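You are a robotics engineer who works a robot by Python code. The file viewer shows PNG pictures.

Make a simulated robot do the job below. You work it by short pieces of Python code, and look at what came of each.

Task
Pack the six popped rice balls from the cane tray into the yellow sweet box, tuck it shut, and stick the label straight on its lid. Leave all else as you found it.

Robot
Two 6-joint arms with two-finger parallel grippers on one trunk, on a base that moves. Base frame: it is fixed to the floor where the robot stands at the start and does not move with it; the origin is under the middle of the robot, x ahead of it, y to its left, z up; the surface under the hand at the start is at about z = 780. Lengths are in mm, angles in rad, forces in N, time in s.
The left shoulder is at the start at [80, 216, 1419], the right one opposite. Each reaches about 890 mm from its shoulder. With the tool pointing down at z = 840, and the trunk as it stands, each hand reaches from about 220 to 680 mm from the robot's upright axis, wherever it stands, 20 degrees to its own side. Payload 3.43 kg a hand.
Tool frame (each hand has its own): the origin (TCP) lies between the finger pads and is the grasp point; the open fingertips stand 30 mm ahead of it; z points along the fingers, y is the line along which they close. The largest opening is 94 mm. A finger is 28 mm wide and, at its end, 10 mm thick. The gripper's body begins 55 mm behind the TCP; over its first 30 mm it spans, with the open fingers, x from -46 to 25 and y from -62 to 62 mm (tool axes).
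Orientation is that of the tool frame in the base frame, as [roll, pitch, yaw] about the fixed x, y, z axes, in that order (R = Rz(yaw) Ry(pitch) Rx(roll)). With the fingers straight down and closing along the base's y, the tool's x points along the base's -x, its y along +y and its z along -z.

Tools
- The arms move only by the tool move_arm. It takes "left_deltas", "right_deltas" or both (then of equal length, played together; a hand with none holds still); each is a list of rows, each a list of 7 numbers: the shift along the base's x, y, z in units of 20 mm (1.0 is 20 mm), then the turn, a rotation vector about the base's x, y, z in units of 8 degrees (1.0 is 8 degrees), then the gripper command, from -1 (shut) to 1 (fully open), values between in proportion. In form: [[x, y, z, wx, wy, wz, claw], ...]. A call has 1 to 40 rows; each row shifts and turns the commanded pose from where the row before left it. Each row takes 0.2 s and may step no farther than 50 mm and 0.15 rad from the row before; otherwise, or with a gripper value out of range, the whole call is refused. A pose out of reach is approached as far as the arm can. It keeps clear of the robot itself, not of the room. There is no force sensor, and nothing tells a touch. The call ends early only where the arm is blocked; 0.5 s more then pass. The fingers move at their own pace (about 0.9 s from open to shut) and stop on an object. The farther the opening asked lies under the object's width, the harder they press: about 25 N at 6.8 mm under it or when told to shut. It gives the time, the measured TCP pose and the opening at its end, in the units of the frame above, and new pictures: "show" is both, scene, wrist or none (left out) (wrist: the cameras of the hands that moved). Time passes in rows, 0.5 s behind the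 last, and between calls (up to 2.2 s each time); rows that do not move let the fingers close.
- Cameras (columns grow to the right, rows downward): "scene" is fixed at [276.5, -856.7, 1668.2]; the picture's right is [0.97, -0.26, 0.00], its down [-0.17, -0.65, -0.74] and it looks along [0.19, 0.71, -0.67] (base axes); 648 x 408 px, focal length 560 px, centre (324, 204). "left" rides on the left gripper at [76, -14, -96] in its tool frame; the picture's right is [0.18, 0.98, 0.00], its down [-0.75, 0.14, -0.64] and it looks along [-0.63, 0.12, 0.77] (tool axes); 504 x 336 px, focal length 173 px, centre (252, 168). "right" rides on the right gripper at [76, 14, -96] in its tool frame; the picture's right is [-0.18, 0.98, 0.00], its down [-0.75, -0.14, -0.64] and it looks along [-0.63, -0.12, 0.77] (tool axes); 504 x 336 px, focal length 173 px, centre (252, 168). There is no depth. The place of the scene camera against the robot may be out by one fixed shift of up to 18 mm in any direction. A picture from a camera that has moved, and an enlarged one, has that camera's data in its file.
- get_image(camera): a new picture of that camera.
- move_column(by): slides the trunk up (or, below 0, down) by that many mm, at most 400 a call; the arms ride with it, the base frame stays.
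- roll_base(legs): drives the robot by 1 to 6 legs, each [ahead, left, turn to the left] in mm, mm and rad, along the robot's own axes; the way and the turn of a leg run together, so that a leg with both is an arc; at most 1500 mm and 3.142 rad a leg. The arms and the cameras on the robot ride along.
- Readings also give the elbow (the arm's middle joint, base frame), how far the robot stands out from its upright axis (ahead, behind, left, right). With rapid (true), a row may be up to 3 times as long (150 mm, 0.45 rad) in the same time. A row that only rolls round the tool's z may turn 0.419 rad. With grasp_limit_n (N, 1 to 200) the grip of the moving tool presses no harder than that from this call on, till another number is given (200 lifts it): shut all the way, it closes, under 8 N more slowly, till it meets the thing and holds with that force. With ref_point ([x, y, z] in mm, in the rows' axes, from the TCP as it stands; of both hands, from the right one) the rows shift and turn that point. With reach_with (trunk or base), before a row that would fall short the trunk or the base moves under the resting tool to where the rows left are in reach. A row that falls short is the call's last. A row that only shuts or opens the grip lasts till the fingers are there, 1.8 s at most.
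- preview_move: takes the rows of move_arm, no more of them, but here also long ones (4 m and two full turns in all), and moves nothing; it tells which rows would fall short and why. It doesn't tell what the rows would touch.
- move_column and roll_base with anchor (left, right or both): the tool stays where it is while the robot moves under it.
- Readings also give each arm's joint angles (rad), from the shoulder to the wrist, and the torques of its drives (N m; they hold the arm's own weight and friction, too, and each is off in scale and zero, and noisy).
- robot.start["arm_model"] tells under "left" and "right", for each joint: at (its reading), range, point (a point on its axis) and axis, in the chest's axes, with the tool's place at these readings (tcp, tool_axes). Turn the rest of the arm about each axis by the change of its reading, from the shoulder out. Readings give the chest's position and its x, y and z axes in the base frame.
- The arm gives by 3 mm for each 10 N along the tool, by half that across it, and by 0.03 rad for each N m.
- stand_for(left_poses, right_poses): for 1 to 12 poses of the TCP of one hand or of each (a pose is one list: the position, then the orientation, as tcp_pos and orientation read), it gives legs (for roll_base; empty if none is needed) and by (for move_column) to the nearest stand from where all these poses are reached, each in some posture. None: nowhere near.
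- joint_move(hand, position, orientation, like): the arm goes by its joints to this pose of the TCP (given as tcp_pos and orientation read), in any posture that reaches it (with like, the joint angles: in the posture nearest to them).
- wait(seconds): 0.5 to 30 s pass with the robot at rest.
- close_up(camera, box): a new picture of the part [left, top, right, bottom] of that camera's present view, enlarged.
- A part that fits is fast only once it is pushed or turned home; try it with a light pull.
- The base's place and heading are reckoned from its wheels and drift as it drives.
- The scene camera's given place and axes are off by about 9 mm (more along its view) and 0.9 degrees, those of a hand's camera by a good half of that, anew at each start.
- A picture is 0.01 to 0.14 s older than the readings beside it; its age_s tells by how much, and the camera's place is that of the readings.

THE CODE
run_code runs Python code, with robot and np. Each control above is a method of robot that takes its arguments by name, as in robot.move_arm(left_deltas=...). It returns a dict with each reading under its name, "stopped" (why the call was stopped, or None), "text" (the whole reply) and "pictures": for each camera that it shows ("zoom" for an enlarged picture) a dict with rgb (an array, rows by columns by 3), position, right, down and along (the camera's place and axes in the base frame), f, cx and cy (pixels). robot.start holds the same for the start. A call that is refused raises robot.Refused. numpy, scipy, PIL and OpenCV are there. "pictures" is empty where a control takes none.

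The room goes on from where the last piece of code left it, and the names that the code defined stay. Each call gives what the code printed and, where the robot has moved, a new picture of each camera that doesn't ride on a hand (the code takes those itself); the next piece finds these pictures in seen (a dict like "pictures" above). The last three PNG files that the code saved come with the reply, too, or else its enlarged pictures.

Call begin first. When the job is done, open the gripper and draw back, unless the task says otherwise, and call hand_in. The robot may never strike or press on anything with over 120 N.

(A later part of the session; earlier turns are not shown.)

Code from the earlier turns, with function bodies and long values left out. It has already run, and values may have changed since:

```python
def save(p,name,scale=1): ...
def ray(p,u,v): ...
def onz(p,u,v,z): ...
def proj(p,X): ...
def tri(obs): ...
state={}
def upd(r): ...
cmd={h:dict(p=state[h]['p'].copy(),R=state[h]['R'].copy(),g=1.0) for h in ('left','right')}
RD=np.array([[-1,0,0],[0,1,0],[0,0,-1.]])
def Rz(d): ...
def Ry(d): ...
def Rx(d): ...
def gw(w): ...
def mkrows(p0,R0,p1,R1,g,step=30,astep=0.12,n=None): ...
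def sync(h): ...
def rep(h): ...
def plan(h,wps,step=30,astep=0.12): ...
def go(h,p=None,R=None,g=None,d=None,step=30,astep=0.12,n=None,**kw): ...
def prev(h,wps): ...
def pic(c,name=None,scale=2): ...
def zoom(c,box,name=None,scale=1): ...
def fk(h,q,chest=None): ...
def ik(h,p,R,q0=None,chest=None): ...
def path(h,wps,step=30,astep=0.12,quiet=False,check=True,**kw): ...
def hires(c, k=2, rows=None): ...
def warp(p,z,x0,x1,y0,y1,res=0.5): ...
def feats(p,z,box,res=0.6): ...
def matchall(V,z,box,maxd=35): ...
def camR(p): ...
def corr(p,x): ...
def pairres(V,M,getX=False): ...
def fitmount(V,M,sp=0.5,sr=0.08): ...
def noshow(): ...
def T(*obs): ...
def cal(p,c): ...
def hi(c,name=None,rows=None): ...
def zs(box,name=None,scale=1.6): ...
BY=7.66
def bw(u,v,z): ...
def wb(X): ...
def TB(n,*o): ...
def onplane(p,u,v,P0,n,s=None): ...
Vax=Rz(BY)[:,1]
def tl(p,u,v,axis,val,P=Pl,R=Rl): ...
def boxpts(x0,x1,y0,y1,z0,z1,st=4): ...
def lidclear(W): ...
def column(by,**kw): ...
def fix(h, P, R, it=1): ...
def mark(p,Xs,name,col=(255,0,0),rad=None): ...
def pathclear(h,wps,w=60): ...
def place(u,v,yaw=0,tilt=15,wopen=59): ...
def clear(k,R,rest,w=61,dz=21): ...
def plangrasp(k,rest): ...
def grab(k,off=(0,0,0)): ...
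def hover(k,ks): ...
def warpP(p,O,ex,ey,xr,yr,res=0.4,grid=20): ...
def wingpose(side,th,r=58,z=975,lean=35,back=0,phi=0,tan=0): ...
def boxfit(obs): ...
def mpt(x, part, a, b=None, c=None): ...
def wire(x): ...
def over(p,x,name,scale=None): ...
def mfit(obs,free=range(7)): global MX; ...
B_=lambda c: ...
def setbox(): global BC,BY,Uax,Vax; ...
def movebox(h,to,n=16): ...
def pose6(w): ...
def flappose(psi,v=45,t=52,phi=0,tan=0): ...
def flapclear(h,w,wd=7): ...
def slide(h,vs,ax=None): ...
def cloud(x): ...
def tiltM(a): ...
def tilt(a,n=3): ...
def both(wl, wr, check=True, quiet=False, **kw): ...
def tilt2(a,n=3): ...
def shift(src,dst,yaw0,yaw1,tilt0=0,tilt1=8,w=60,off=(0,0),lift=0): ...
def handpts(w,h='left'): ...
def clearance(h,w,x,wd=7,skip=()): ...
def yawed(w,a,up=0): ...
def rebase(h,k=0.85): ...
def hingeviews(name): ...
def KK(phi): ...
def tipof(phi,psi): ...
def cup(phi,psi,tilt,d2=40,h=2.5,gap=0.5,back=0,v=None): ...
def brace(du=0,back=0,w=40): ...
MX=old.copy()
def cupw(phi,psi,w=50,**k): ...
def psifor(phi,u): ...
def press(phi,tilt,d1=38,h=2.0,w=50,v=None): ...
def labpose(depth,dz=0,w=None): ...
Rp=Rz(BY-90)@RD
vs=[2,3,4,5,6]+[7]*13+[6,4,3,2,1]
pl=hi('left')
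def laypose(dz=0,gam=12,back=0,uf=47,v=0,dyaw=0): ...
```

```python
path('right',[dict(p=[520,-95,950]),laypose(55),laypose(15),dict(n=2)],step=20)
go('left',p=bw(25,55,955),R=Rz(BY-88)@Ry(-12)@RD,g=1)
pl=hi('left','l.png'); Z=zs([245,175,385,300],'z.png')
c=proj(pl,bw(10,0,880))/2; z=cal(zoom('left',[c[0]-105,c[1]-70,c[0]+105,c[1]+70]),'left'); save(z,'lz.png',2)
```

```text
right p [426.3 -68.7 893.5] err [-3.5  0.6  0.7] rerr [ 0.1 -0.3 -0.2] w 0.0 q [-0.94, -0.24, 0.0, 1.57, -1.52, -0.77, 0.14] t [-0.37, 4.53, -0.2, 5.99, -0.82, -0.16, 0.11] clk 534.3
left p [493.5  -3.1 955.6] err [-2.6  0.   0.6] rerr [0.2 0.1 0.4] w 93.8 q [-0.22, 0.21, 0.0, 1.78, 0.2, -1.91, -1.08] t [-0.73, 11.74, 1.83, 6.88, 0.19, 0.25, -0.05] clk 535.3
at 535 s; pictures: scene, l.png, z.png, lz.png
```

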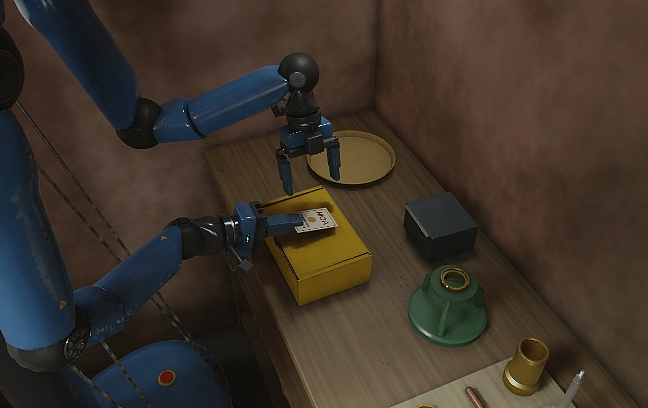

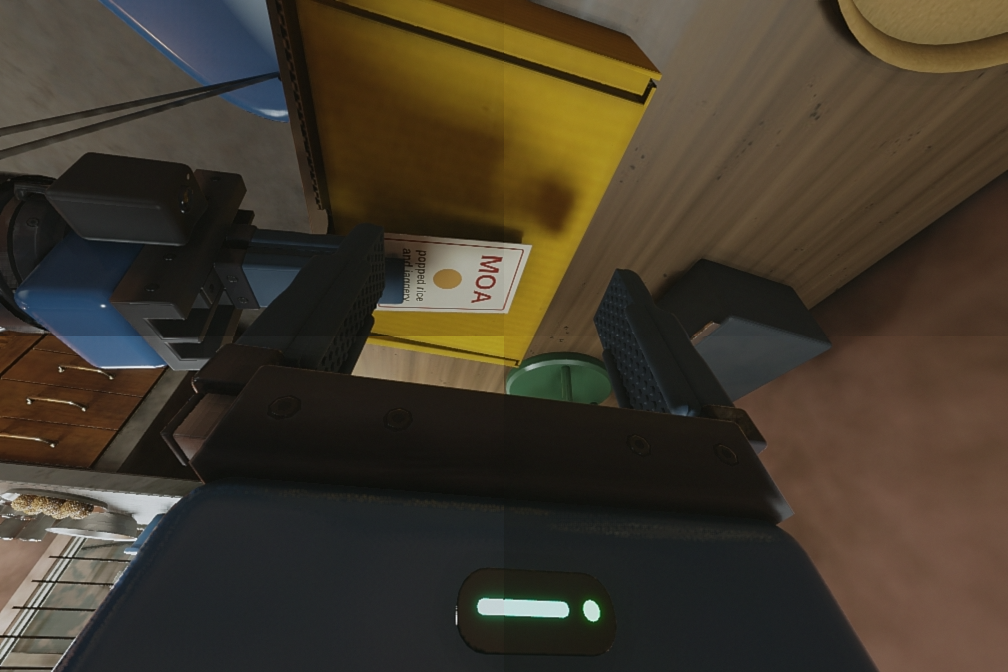

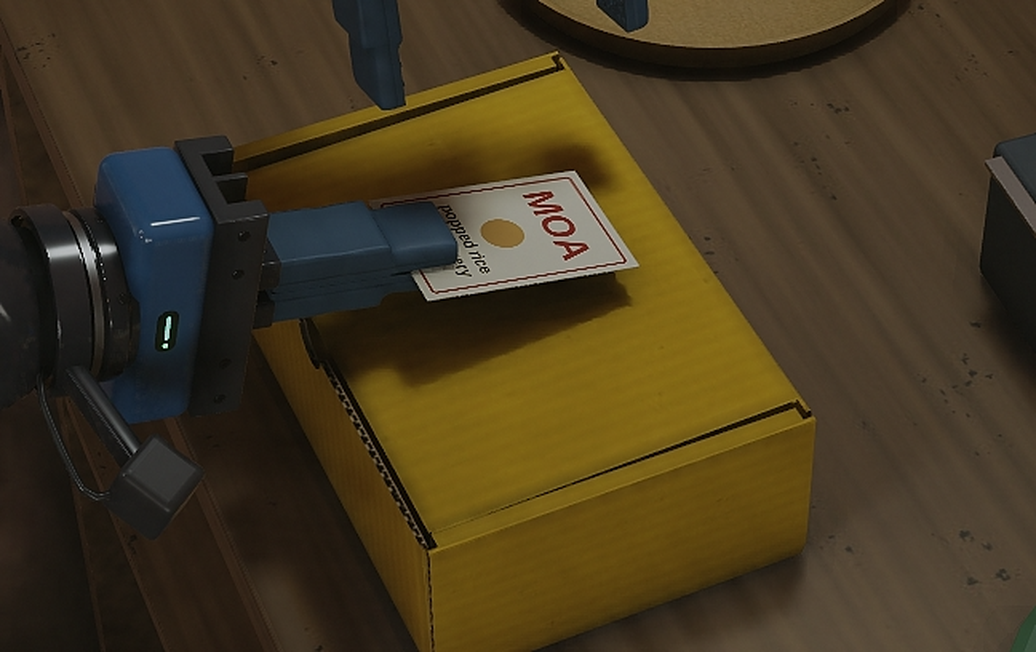

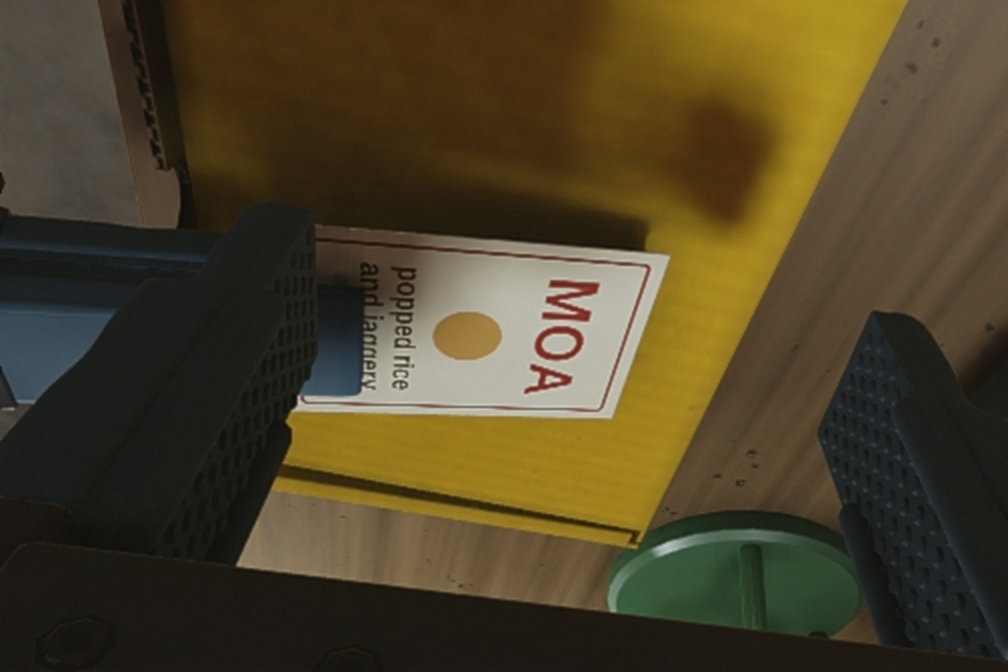

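```python
np.set_printoptions(precision=1,suppress=True)
zl=857+15+0.7
for nm,p,s,a,b,c,d in [('z',z,2,(670,255),(611,418),(907,0),(638,547)),('pl',pl,1,(532,245),(507,313),(662,75),(519,366))]:
    A=wb(onz(p,a[0]/s,a[1]/s,zl));B=wb(onz(p,b[0]/s,b[1]/s,zl))
    C=wb(onz(p,c[0]/s,c[1]/s,857.5));D=wb(onz(p,d[0]/s,d[1]/s,857.5))
    print(nm,A,B,np.linalg.norm(A-B),np.degrees(np.arctan2((A-B)[0],(A-B)[1])),C,D,np.degrees(np.arctan2((C-D)[0],(C-D)[1])))
s=1.6
print([wb(onz(Z,u/s,v/s,zl)) for u,v in [(576,170),(639,267)]], wb(onz(Z,428/s,301/s,zl+90*np.sin(np.radians(12)))))
print([wb(onz(Z,u/s,v/s,857)) for u,v in [(561,52),(816,417),(430,548)]])
pl=hi('left','l.png')
Z=zs([250,110,400,205],'s.png')
```

```text
z [ 45.8  29.9 872.7] [ 45.9 -30.9 872.7] 60.72501667405857 -0.11963088217069826 [ 77.6  91.4 857.5] [  77.8 -117.8  857.5] -0.04973771290625541
pl [ 45.7  30.  872.7] [ 45.5 -30.8 872.7] 60.79304814744353 0.14345173424776397 [ 77.5 117.9 857.5] [  77.7 -116.2  857.5] -0.045471358645415474
[array([ 46.3,  32.4, 872.7]), array([ 45.4, -28.1, 872.7])] [-42.1 -28.6 891.4]
[array([ 78.4, 118.2, 857. ]), array([  78. , -113.5,  857. ]), array([ -77. , -111.7,  857. ])]
at 535 s; pictures: l.png, s.png
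```

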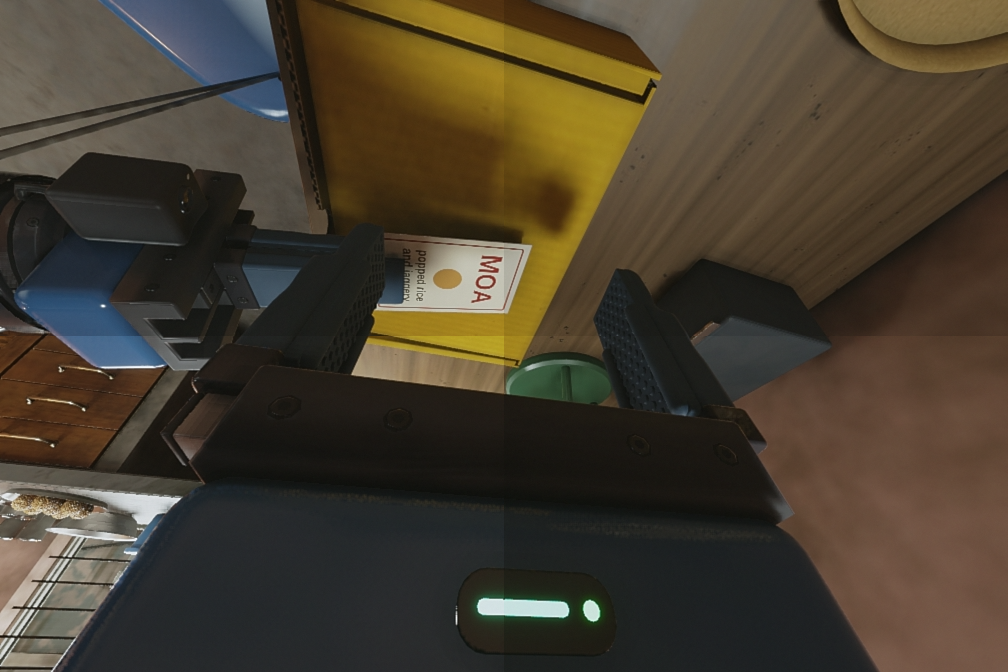

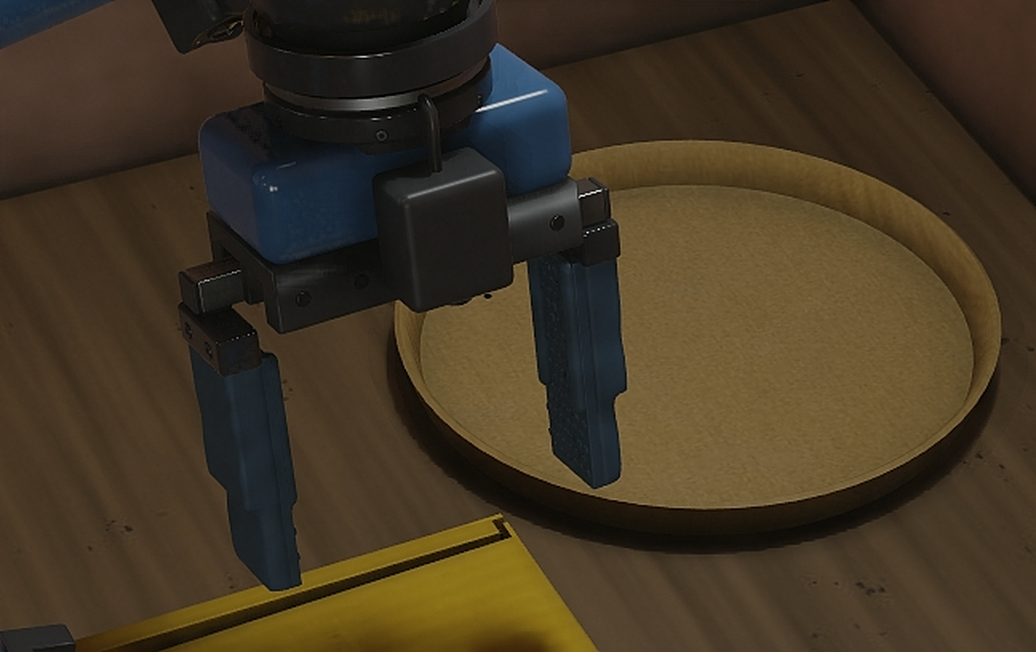

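```python
rebase('right',0.5)
go('right',**laypose(2,uf=46.5,v=0.3),step=6)
X=state['right']['p']+state['right']['R'][:,2]*100
print('far edge',wb(X))
Rp=Rz(BY-90)@RD
go('left',g=-1)
go('left',p=bw(49,0,915),R=Rp,step=15)
print(wb(state['left']['p']))
pl=hi('left','l.png')
pr=hi('right','r.png')
u,v=proj(cal(seen['scene'],'scene'),bw(10,0,860))
Z=zs([u-70,v-50,u+70,v+38],'s.png')
```

```text
right p [429.  -68.4 878.9] err [-0.3  0.7 -0.9] rerr [ 0.1 -0.3 -0.2] w 0.0 q [-0.94, -0.22, 0.0, 1.51, -1.57, -0.76, 0.2] t [-0.41, 4.93, -0.1, 6.1, -0.8, -0.22, 0.1] clk 536.2
far edge [ 46.4   0.8 858.6]
left p [496.5  -3.7 956.1] err [ 0.4 -0.6  1.1] rerr [0.2 0.2 0.3] w 0.0 q [-0.22, 0.21, 0.0, 1.78, 0.2, -1.91, -1.08] t [-1.18, 12.26, 1.83, 6.73, 0.09, 0.14, -0.01] clk 537.8
left p [529.  -53.4 917. ] err [0.6 0.3 2. ] rerr [0.1 0.1 0.3] w 0.0 q [-0.39, 0.37, 0.0, 1.44, -0.0, -1.81, -1.02] t [-1.19, 14.68, 1.81, 7.04, -0.06, 0.03, -0.01] clk 539.4
[ 49.6   0.2 917. ]
at 539 s; pictures: scene, l.png, r.png, s.png
```

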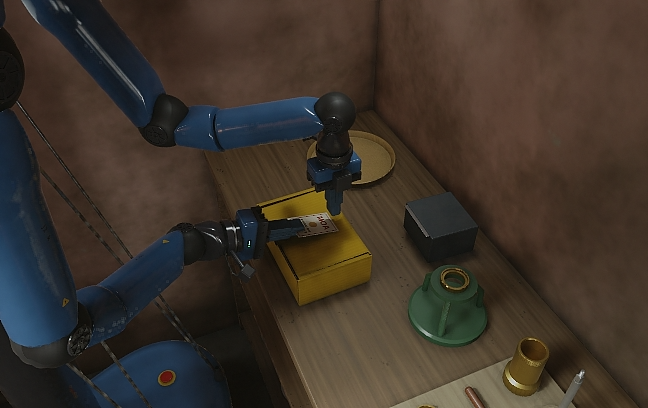

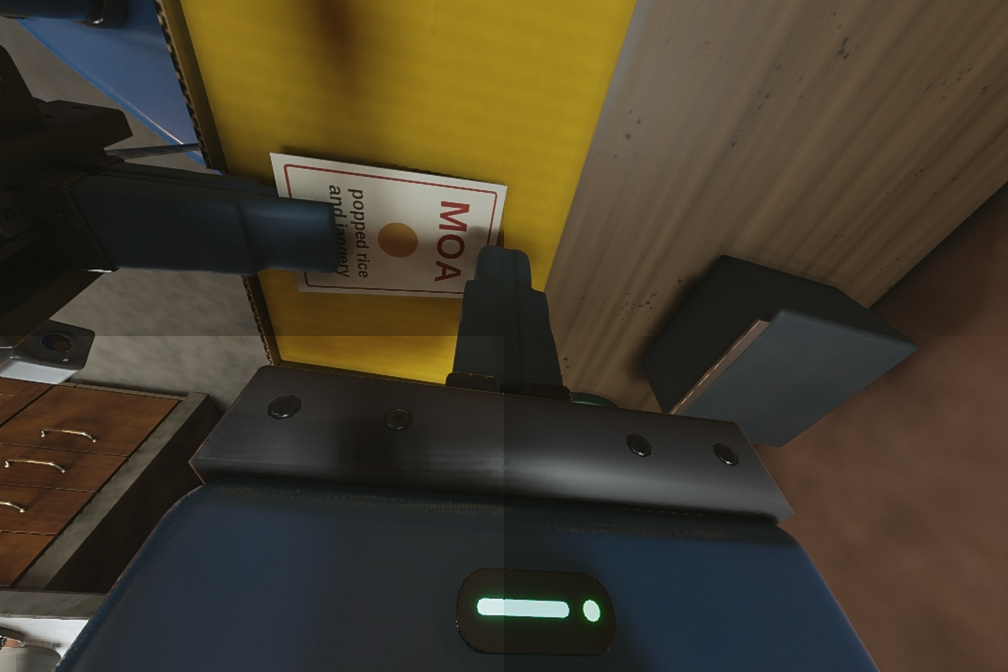

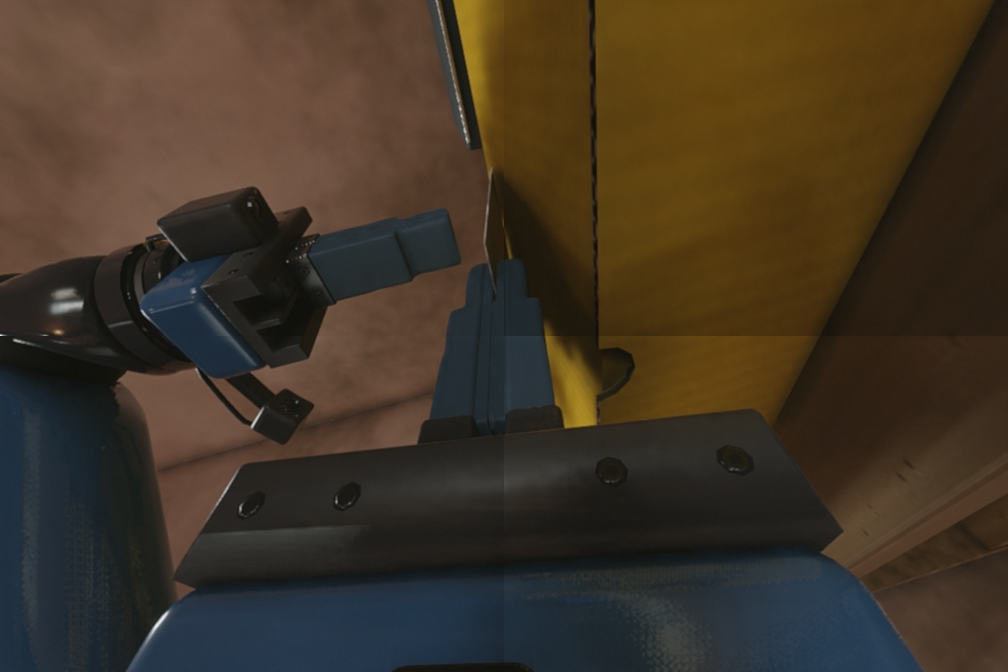

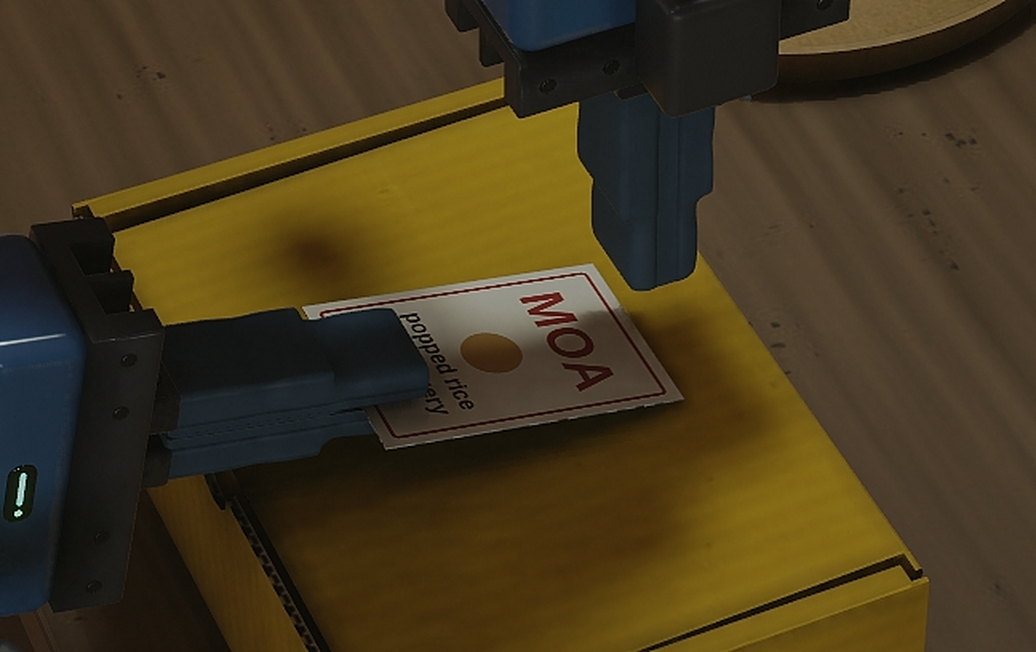

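```python
go('right',**laypose(0,uf=46.0,v=-0.3),step=2)
X=state['right']['p']+state['right']['R'][:,2]*100
print('far edge',wb(X))
go('left',p=bw(48,0,890),R=Rp,step=6)
print(wb(state['left']['p']))
pr=cal(zoom('right',[215,70,305,160]),'right'); save(pr,'r.png',2)
pl=hi('left','l.png')
Z=zs([u-45,v-32,u+45,v+25],'s.png')
```

```text
right p [429.2 -70.3 878.1] err [ 0.3 -0.6  0.3] rerr [ 0.  -0.4 -0.2] w 0.0 q [-0.94, -0.22, 0.0, 1.5, -1.58, -0.76, 0.21] t [-0.57, 4.44, -0.13, 5.74, -0.77, -0.32, 0.12] clk 540.2
far edge [ 46.4  -1.3 858. ]
left p [527.2 -54.4 891.6] err [-0.2 -0.5  1.6] rerr [0.1 0.2 0.3] w 0.0 q [-0.39, 0.36, 0.0, 1.37, -0.0, -1.74, -1.02] t [-1.12, 14.97, 1.85, 7.12, -0.12, 0.03, 0.0] clk 541.5
[ 47.7  -0.5 891.6]
at 542 s; pictures: scene, r.png, l.png, s.png
```

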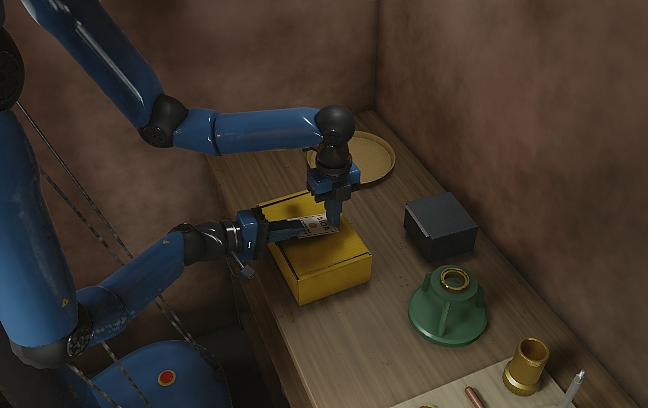

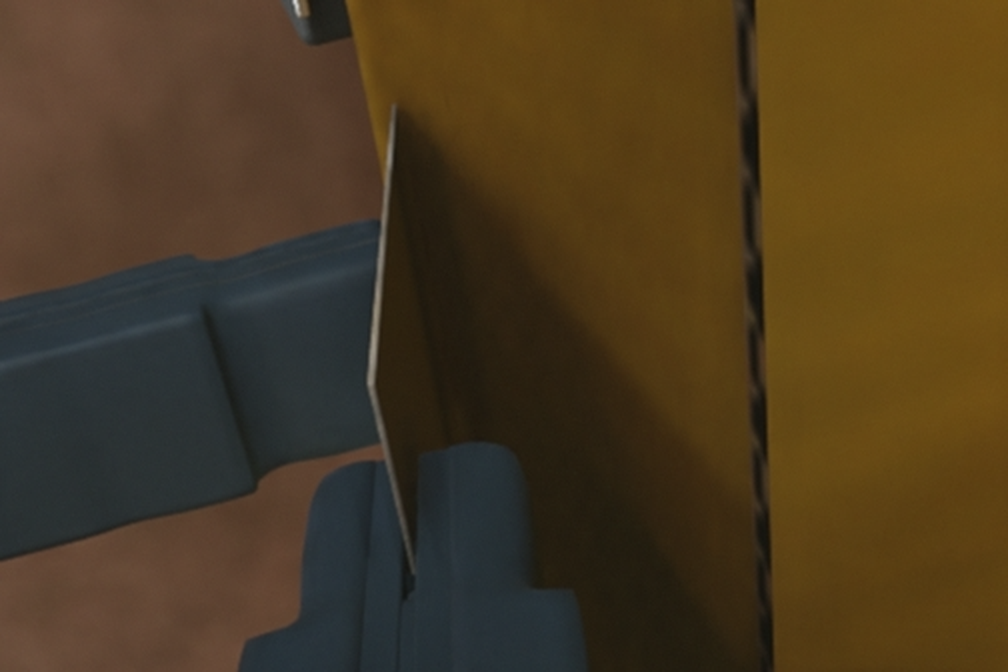

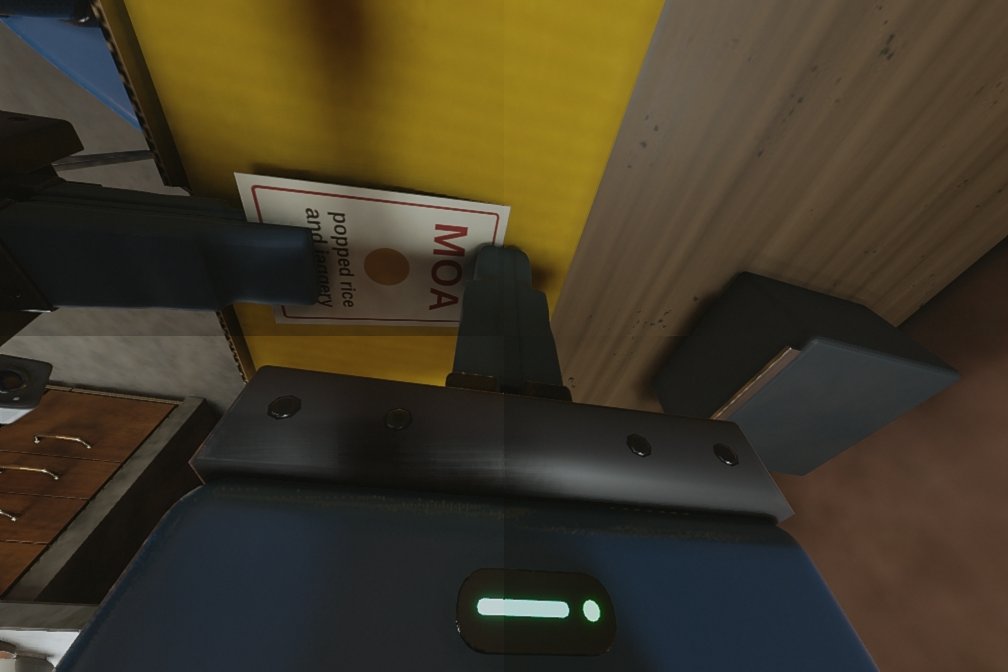

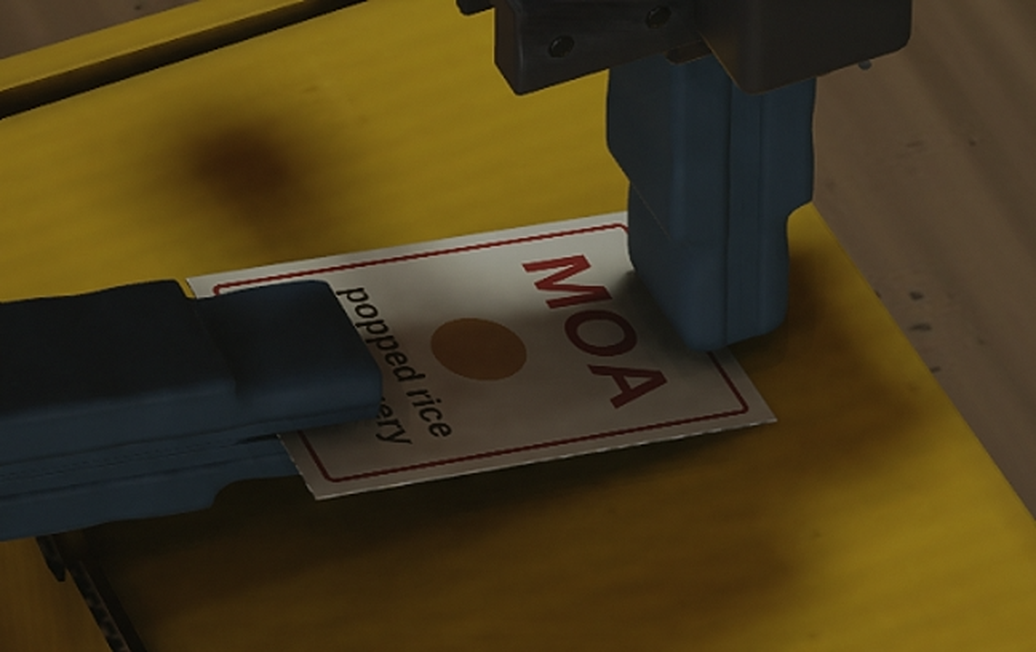

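```python
go('right',**laypose(-0.8,uf=46.0,v=0.0),step=2)
for zz in (888,886.5,885):
    go('left',p=bw(48.3,0,zz),R=Rp,step=2)
    print(wb(state['left']['p']), wb(state['right']['p']+state['right']['R'][:,2]*100))
pr=cal(zoom('right',[215,70,305,160]),'right'); save(pr,'r.png',2)
Z=zs([u-45,v-32,u+45,v+25],'s.png')
```

```text
right p [429.2 -70.4 877.9] err [ 0.3 -1.   0.9] rerr [ 0.1 -0.2 -0.3] w 0.0 q [-0.94, -0.22, 0.0, 1.5, -1.57, -0.76, 0.2] t [-0.17, 4.74, -0.12, 4.9, -0.54, -0.1, 0.23] clk 542.0
left p [528.1 -53.  889.7] err [0.4 0.8 1.7] rerr [0.1 0.1 0.3] w 0.0 q [-0.39, 0.36, 0.0, 1.37, -0.0, -1.73, -1.02] t [-1.3, 14.41, 1.87, 6.5, -0.13, 0.1, 0.0] clk 542.7
[ 48.8   0.8 889.7] [ 46.4  -1.3 857.4]
left p [528.  -53.1 889.3] err [0.3 0.7 2.8] rerr [0.2 0.1 0.3] w 0.0 q [-0.39, 0.36, 0.0, 1.36, -0.0, -1.73, -1.02] t [-2.85, 14.31, 1.78, 5.76, 0.44, 0.33, 0.07] clk 543.0
[ 48.7   0.7 889.3] [ 46.4  -1.3 857.4]
left p [526.3 -54.  888.1] err [-1.4 -0.2  3.1] rerr [0.1 0.1 0.3] w 0.0 q [-0.39, 0.36, 0.0, 1.36, -0.0, -1.73, -1.02] t [-1.46, 13.19, 1.75, 5.1, 0.13, 0.27, -0.02] clk 543.5
[ 46.9   0.1 888.1] [ 46.3  -1.3 857.3]
at 544 s; pictures: scene, r.png, s.png
```

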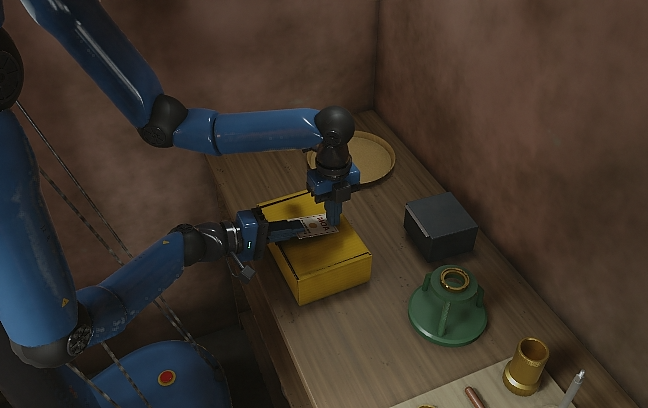

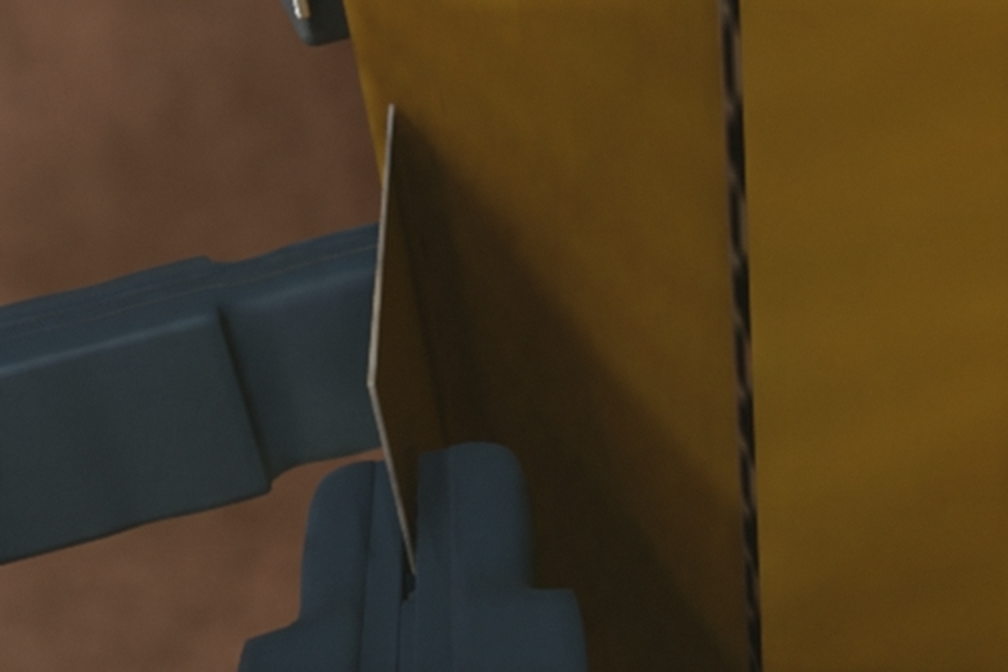

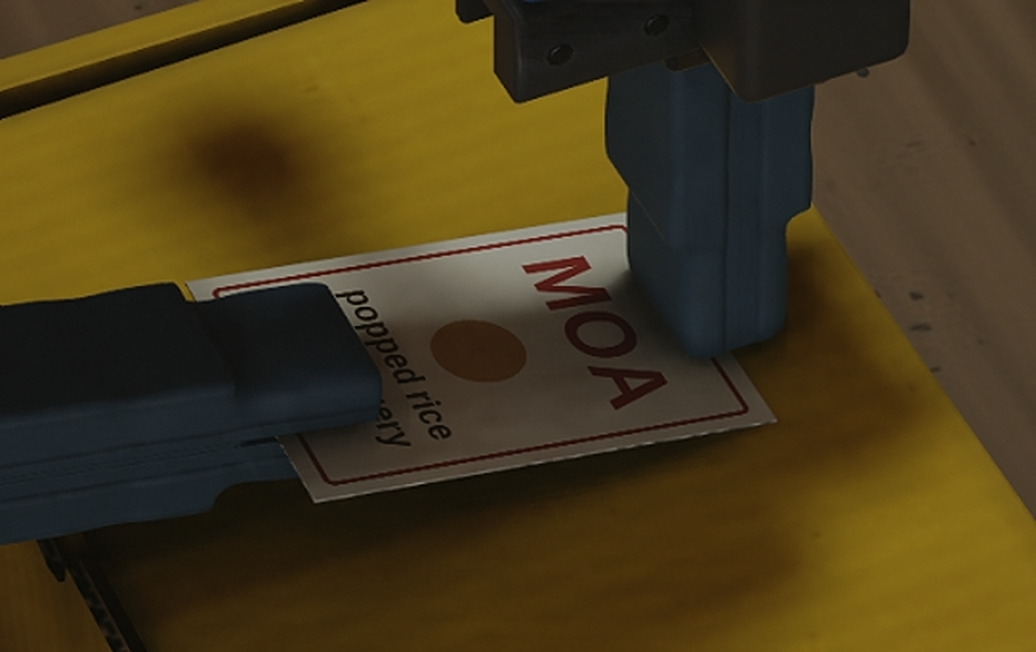

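```python
go('right',g=gw(5),n=3)
print(wb(state['left']['p']))
go('right',**laypose(-0.5,uf=46.0,v=0.0,back=10),step=2)
print(wb(state['left']['p']))
pr=cal(zoom('right',[215,70,305,160]),'right'); save(pr,'r.png',2)
Z=zs([u-45,v-32,u+45,v+25],'s.png')
```

```text
right p [429.4 -69.  876.3] err [ 0.5  0.4 -0.7] rerr [-0.  -0.2 -0.2] w 4.0 q [-0.94, -0.22, 0.0, 1.5, -1.57, -0.76, 0.21] t [-0.2, 5.16, -0.11, 6.27, -0.91, -0.2, 0.13] clk 544.5
[ 46.9  -0.1 887.9]
right p [419.5 -70.8 877.2] err [ 0.5  0.2 -0.1] rerr [-0.  -0.2 -0.2] w 4.0 q [-0.96, -0.24, 0.0, 1.51, -1.57, -0.79, 0.21] t [-0.3, 4.91, 0.0, 6.06, -1.07, -0.2, 0.19] clk 545.9
[ 46.9  -0.2 887.7]
at 546 s; pictures: scene, r.png, s.png
```

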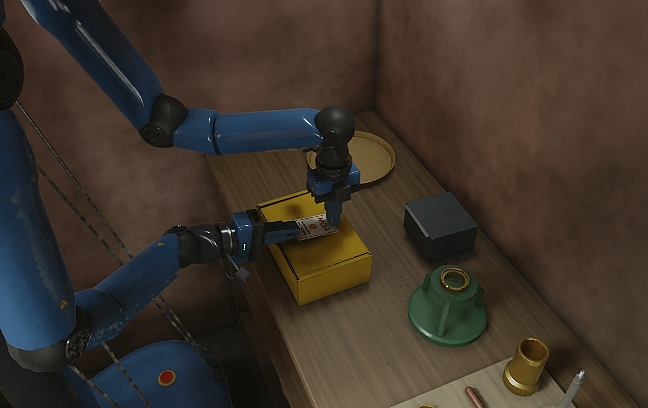

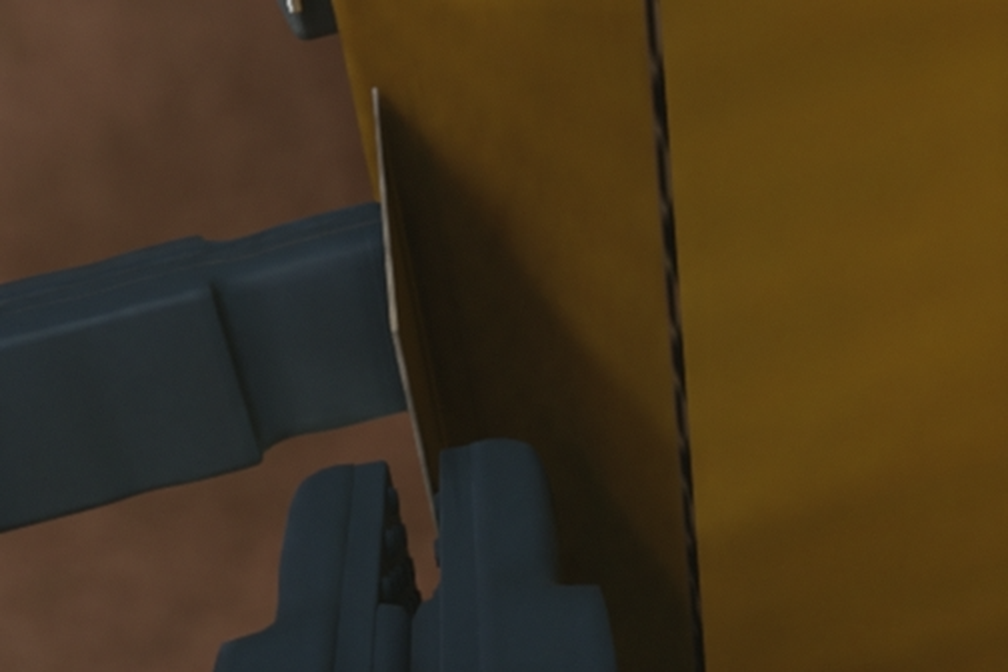

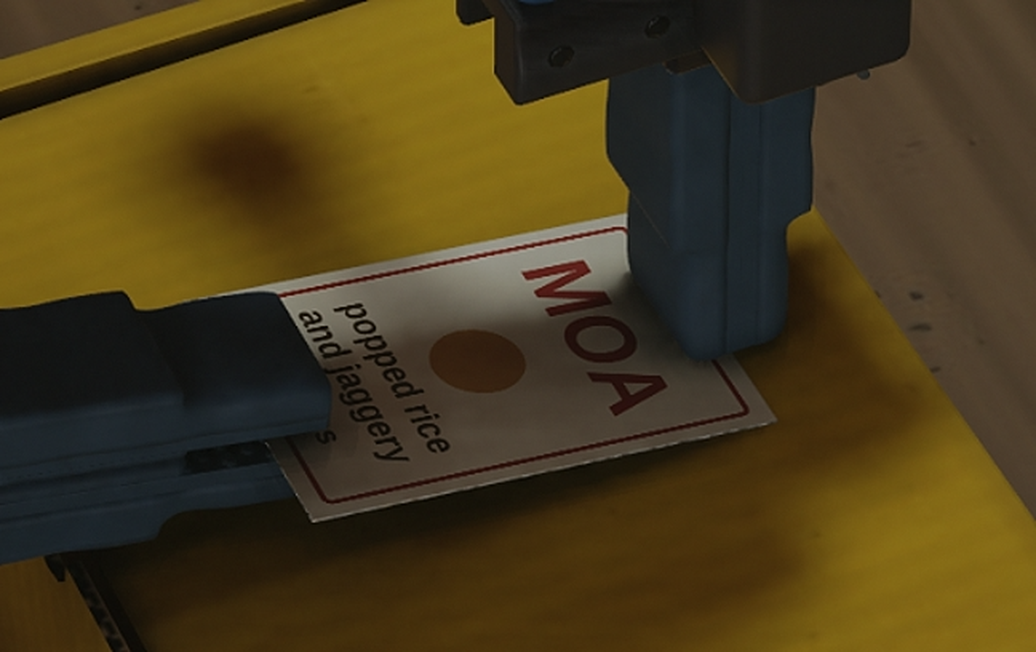

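```python
go('right',**laypose(-1.5,uf=46.0,v=0.0,back=28),step=2)
print(wb(state['left']['p']))
pr=cal(zoom('right',[215,60,305,160]),'right'); save(pr,'r.png',2)
Z=zs([u-45,v-32,u+45,v+25],'s.png')
pl=hi('left','l.png')
```

```text
right p [400.5 -74.2 875.3] err [-0.7 -0.4 -1. ] rerr [ 0.1 -0.2 -0.2] w 3.9 q [-1.02, -0.27, 0.0, 1.54, -1.56, -0.84, 0.22] t [-0.13, 3.84, -0.14, 5.79, -0.99, -0.18, 0.18] clk 548.2
[ 48.9   0.2 888. ]
at 548 s; pictures: scene, r.png, s.png, l.png
```

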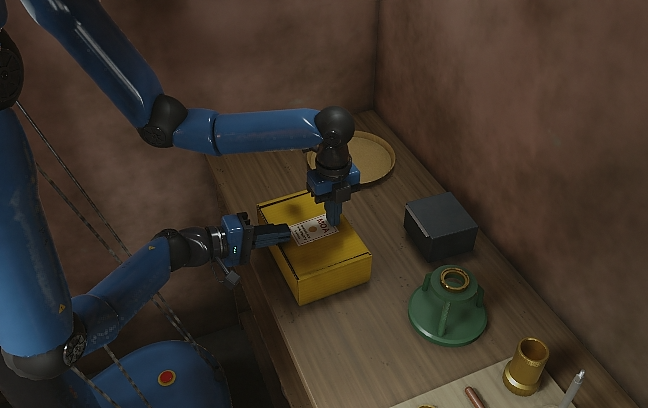

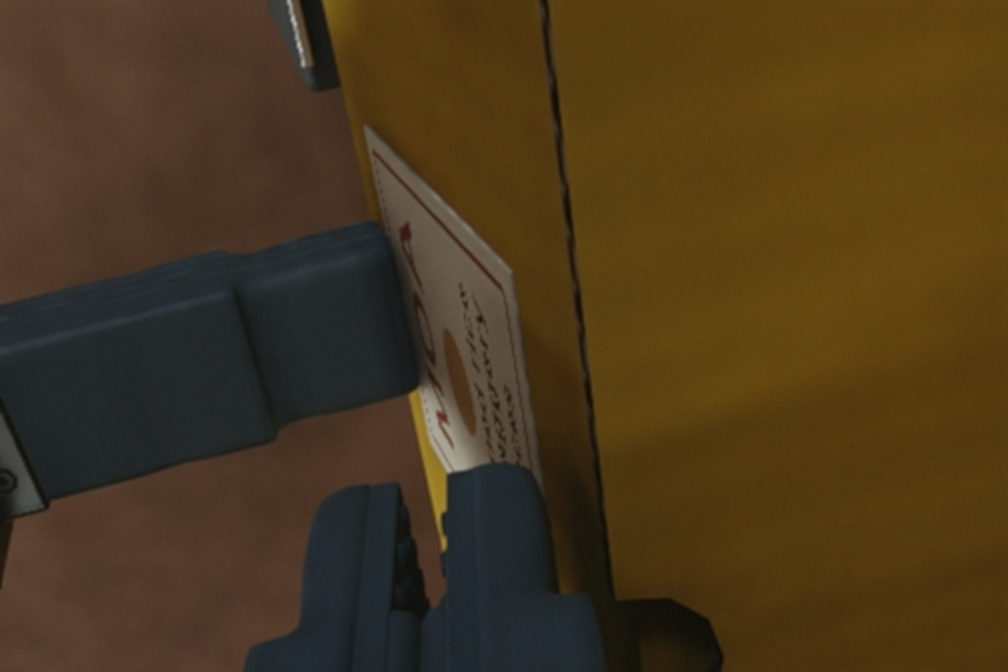

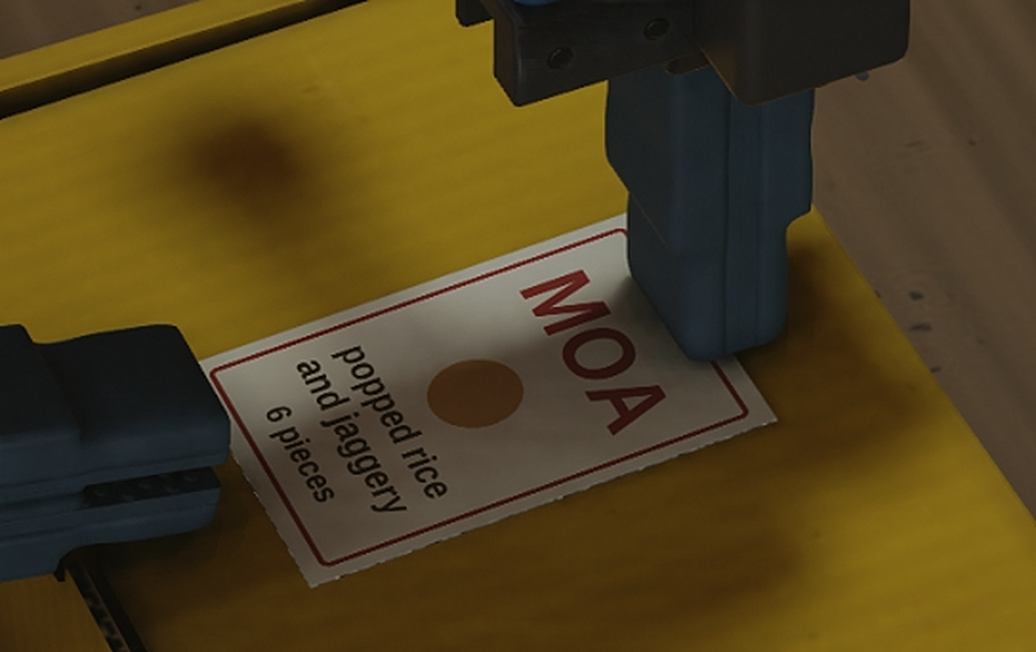

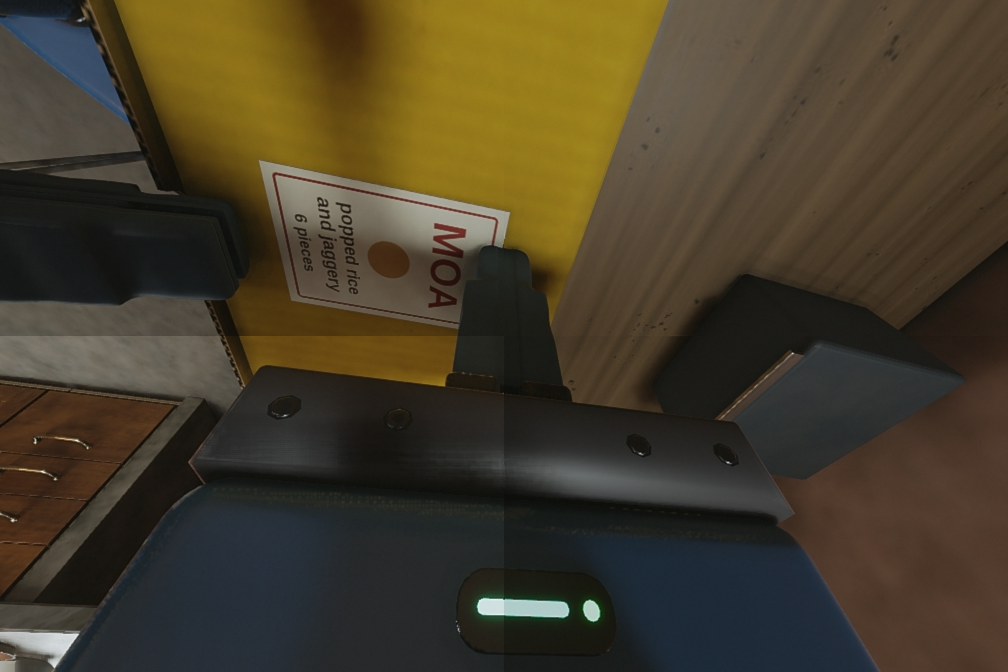

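```python
zl_=lambda U: 855.8+U*0.022+0.5
for (a,b,U) in [(260,160,-45),(510,212,45),(292,301,-45)]:
    print(wb(onz(pl,a,b,zl_(U))))
for (a,b,U) in [(310,588,-45),(777,421,45)]:
    print(wb(onz(Z,a/1.6,b/1.6,zl_(U))))
print(robot.preview_move(right_deltas=[[0,0,0,0,0,0,-1]])['text'][:300])
go('right',**laypose(15,uf=46.0,v=0.0,back=45),step=10)
w=laypose(50,uf=46.0,v=-170,back=45)
print(prev('right',[w]))
```

```text
[-41.3  29.  855.3]
[ 48.   28.8 857.3]
[-41.3 -31.1 855.3]
[-43.1 -30.5 855.3]
[ 47.2 -29.4 857.3]
every row is in reach
right p [384.3 -76.1 892.4] err [-0.1  0.4 -0.4] rerr [ 0.1 -0.2 -0.2] w 3.9 q [-1.08, -0.31, 0.0, 1.63, -1.51, -0.9, 0.17] t [-0.6, 3.94, -0.14, 5.95, -0.94, -0.25, 0.13] clk 549.1
4 every row is in reach
{'stopped': None, 'text': 'every row is in reach', 'every row is in reach': '', 'pictures': {}}
at 549 s; pictures: scene
```

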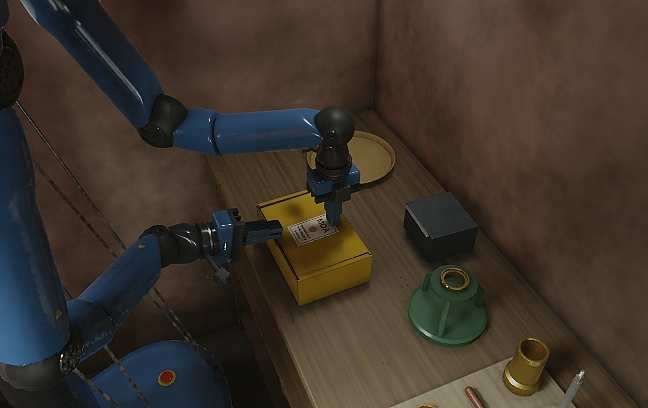

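```python
go('right',**w,step=25)
go('left',p=bw(48.3,0,896),R=Rp,step=4)
go('left',p=bw(2,0,896),R=Rp,step=15)
for zz in (888,885,883,881,879.5):
    go('left',p=bw(2,0,zz),R=Rp,step=3)
robot.wait(seconds=1.0)
Z=zs([u-70,v-50,u+70,v+38],'s.png')
```

```text
right p [ 411.8 -244.4  928. ] err [ 0.9 -0.   0.2] rerr [0.  0.2 0. ] w 3.9 q [-0.2, -0.57, 0.0, 1.91, -2.09, -0.05, 0.53] t [-0.63, -0.75, -0.05, 6.04, -0.05, -0.68, 0.16] clk 551.3
left p [528.7 -53.5 897.1] err [1.  0.3 1.1] rerr [0.1 0.1 0.3] w 0.0 q [-0.39, 0.36, 0.0, 1.39, -0.0, -1.76, -1.02] t [-1.08, 15.34, 1.87, 6.53, -0.11, 0.07, -0.01] clk 552.3
left p [482.7 -62.2 898.1] err [ 0.7 -1.1  2.1] rerr [ 0.1 -0.   0.3] w 0.0 q [-0.44, 0.25, 0.0, 1.55, -0.0, -1.81, -0.97] t [-1.29, 12.76, 1.8, 6.47, -0.05, -0.03, 0.01] clk 553.6
left p [481.8 -61.7 888.7] err [-0.2 -0.6  0.7] rerr [0.1 0.1 0.3] w 0.0 q [-0.44, 0.25, 0.0, 1.53, -0.0, -1.78, -0.97] t [-0.94, 13.26, 1.79, 6.51, -0.12, 0.06, -0.05] clk 554.6
left p [482.4 -62.6 885.8] err [ 0.4 -1.5  0.8] rerr [0.1 0.1 0.3] w 0.0 q [-0.44, 0.25, 0.0, 1.52, -0.0, -1.77, -0.97] t [-1.15, 12.19, 1.86, 6.88, -0.12, -0.07, -0.02] clk 555.0
left p [482.3 -62.6 885.8] err [ 0.3 -1.5  2.8] rerr [ 0.1 -0.   0.3] w 0.0 q [-0.44, 0.25, 0.0, 1.52, -0.0, -1.77, -0.97] t [-1.28, 11.31, 1.88, 5.07, -0.05, 0.19, 0.0] clk 555.4
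left p [482.3 -62.6 885.7] err [ 0.3 -1.5  4.7] rerr [ 0.2 -0.1  0.3] w 0.0 q [-0.44, 0.25, 0.0, 1.52, -0.0, -1.77, -0.97] t [-1.32, 9.71, 1.81, 3.7, 0.0, 0.43, -0.04] clk 555.8
left p [482.3 -62.6 885.6] err [ 0.3 -1.5  6.1] rerr [ 0.2 -0.1  0.3] w 0.0 q [-0.44, 0.25, 0.0, 1.52, -0.0, -1.77, -0.97] t [-1.46, 8.83, 1.81, 3.05, 0.06, 0.7, 0.0] clk 556.1
at 557 s; pictures: scene, s.png
```

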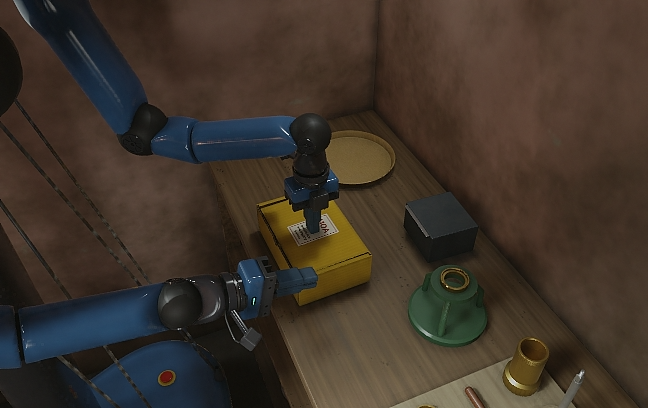

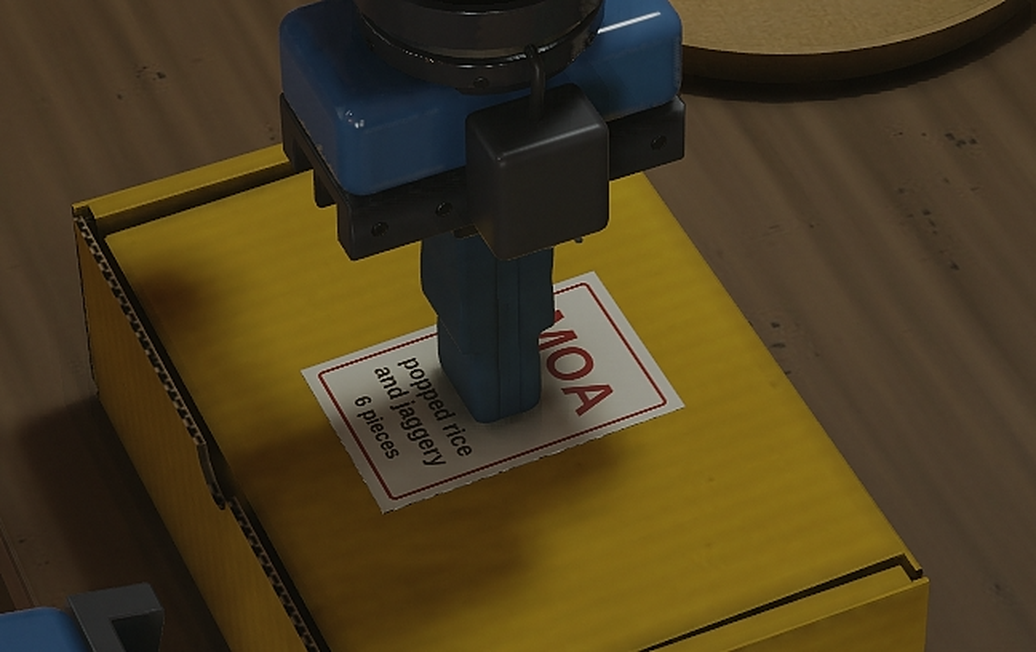

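```python
def press(U,V,depth=5.0,hold=4):
    zt=885.7+ (U+8*np.sign(1))*0.022-0.2
    path('left',[dict(d=None) if False else dict(p=np.r_[cmd['left']['p'][:2],895.],step=6),dict(p=bw(U,V,895),step=15),dict(p=bw(U,V,zt+1),step=5),dict(p=bw(U,V,zt-depth),step=2.5),dict(p=bw(U,V,zt-depth),n=hold)],quiet=True)
    s=state['left']; print((U,V),wb(s['p']),'err z %.1f'%(s['p'][2]-cmd['left']['p'][2]))
for U,V in [(-30,14),(-30,-16),(-10,-16),(-10,14),(15,14),(15,-16),(35,-16),(35,14),(2,-1)]:
    press(U,V)
go('left',p=bw(2,-1,900),step=5)
Z=zs([u-70,v-50,u+70,v+38],'s.png')
pl=hi('left','l.png')
```

```text
(-30, 14) [-30.8  13.8 885.1] err z 5.1
(-30, -16) [-30.1 -16.2 884.6] err z 4.6
(-10, -16) [-11.2 -16.4 885.5] err z 5.0
(-10, 14) [ -9.8  14.6 885.5] err z 5.0
(15, 14) [ 14.8  13.3 886.3] err z 5.3
(15, -16) [ 14.1 -16.1 884.2] err z 3.2
(35, -16) [ 35.  -16.6 887.6] err z 6.2
(35, 14) [ 33.9  13.  887.7] err z 6.3
(2, -1) [  1.8  -1.1 885.1] err z 4.4
left p [482.6 -61.9 901.4] err [0.4 0.1 1.4] rerr [0.2 0.1 0.1] w 0.0 q [-0.44, 0.26, 0.0, 1.56, -0.0, -1.82, -0.97] t [-1.23, 13.48, 1.78, 6.78, -0.11, -0.07, -0.02] clk 585.0
at 585 s; pictures: scene, s.png, l.png
```

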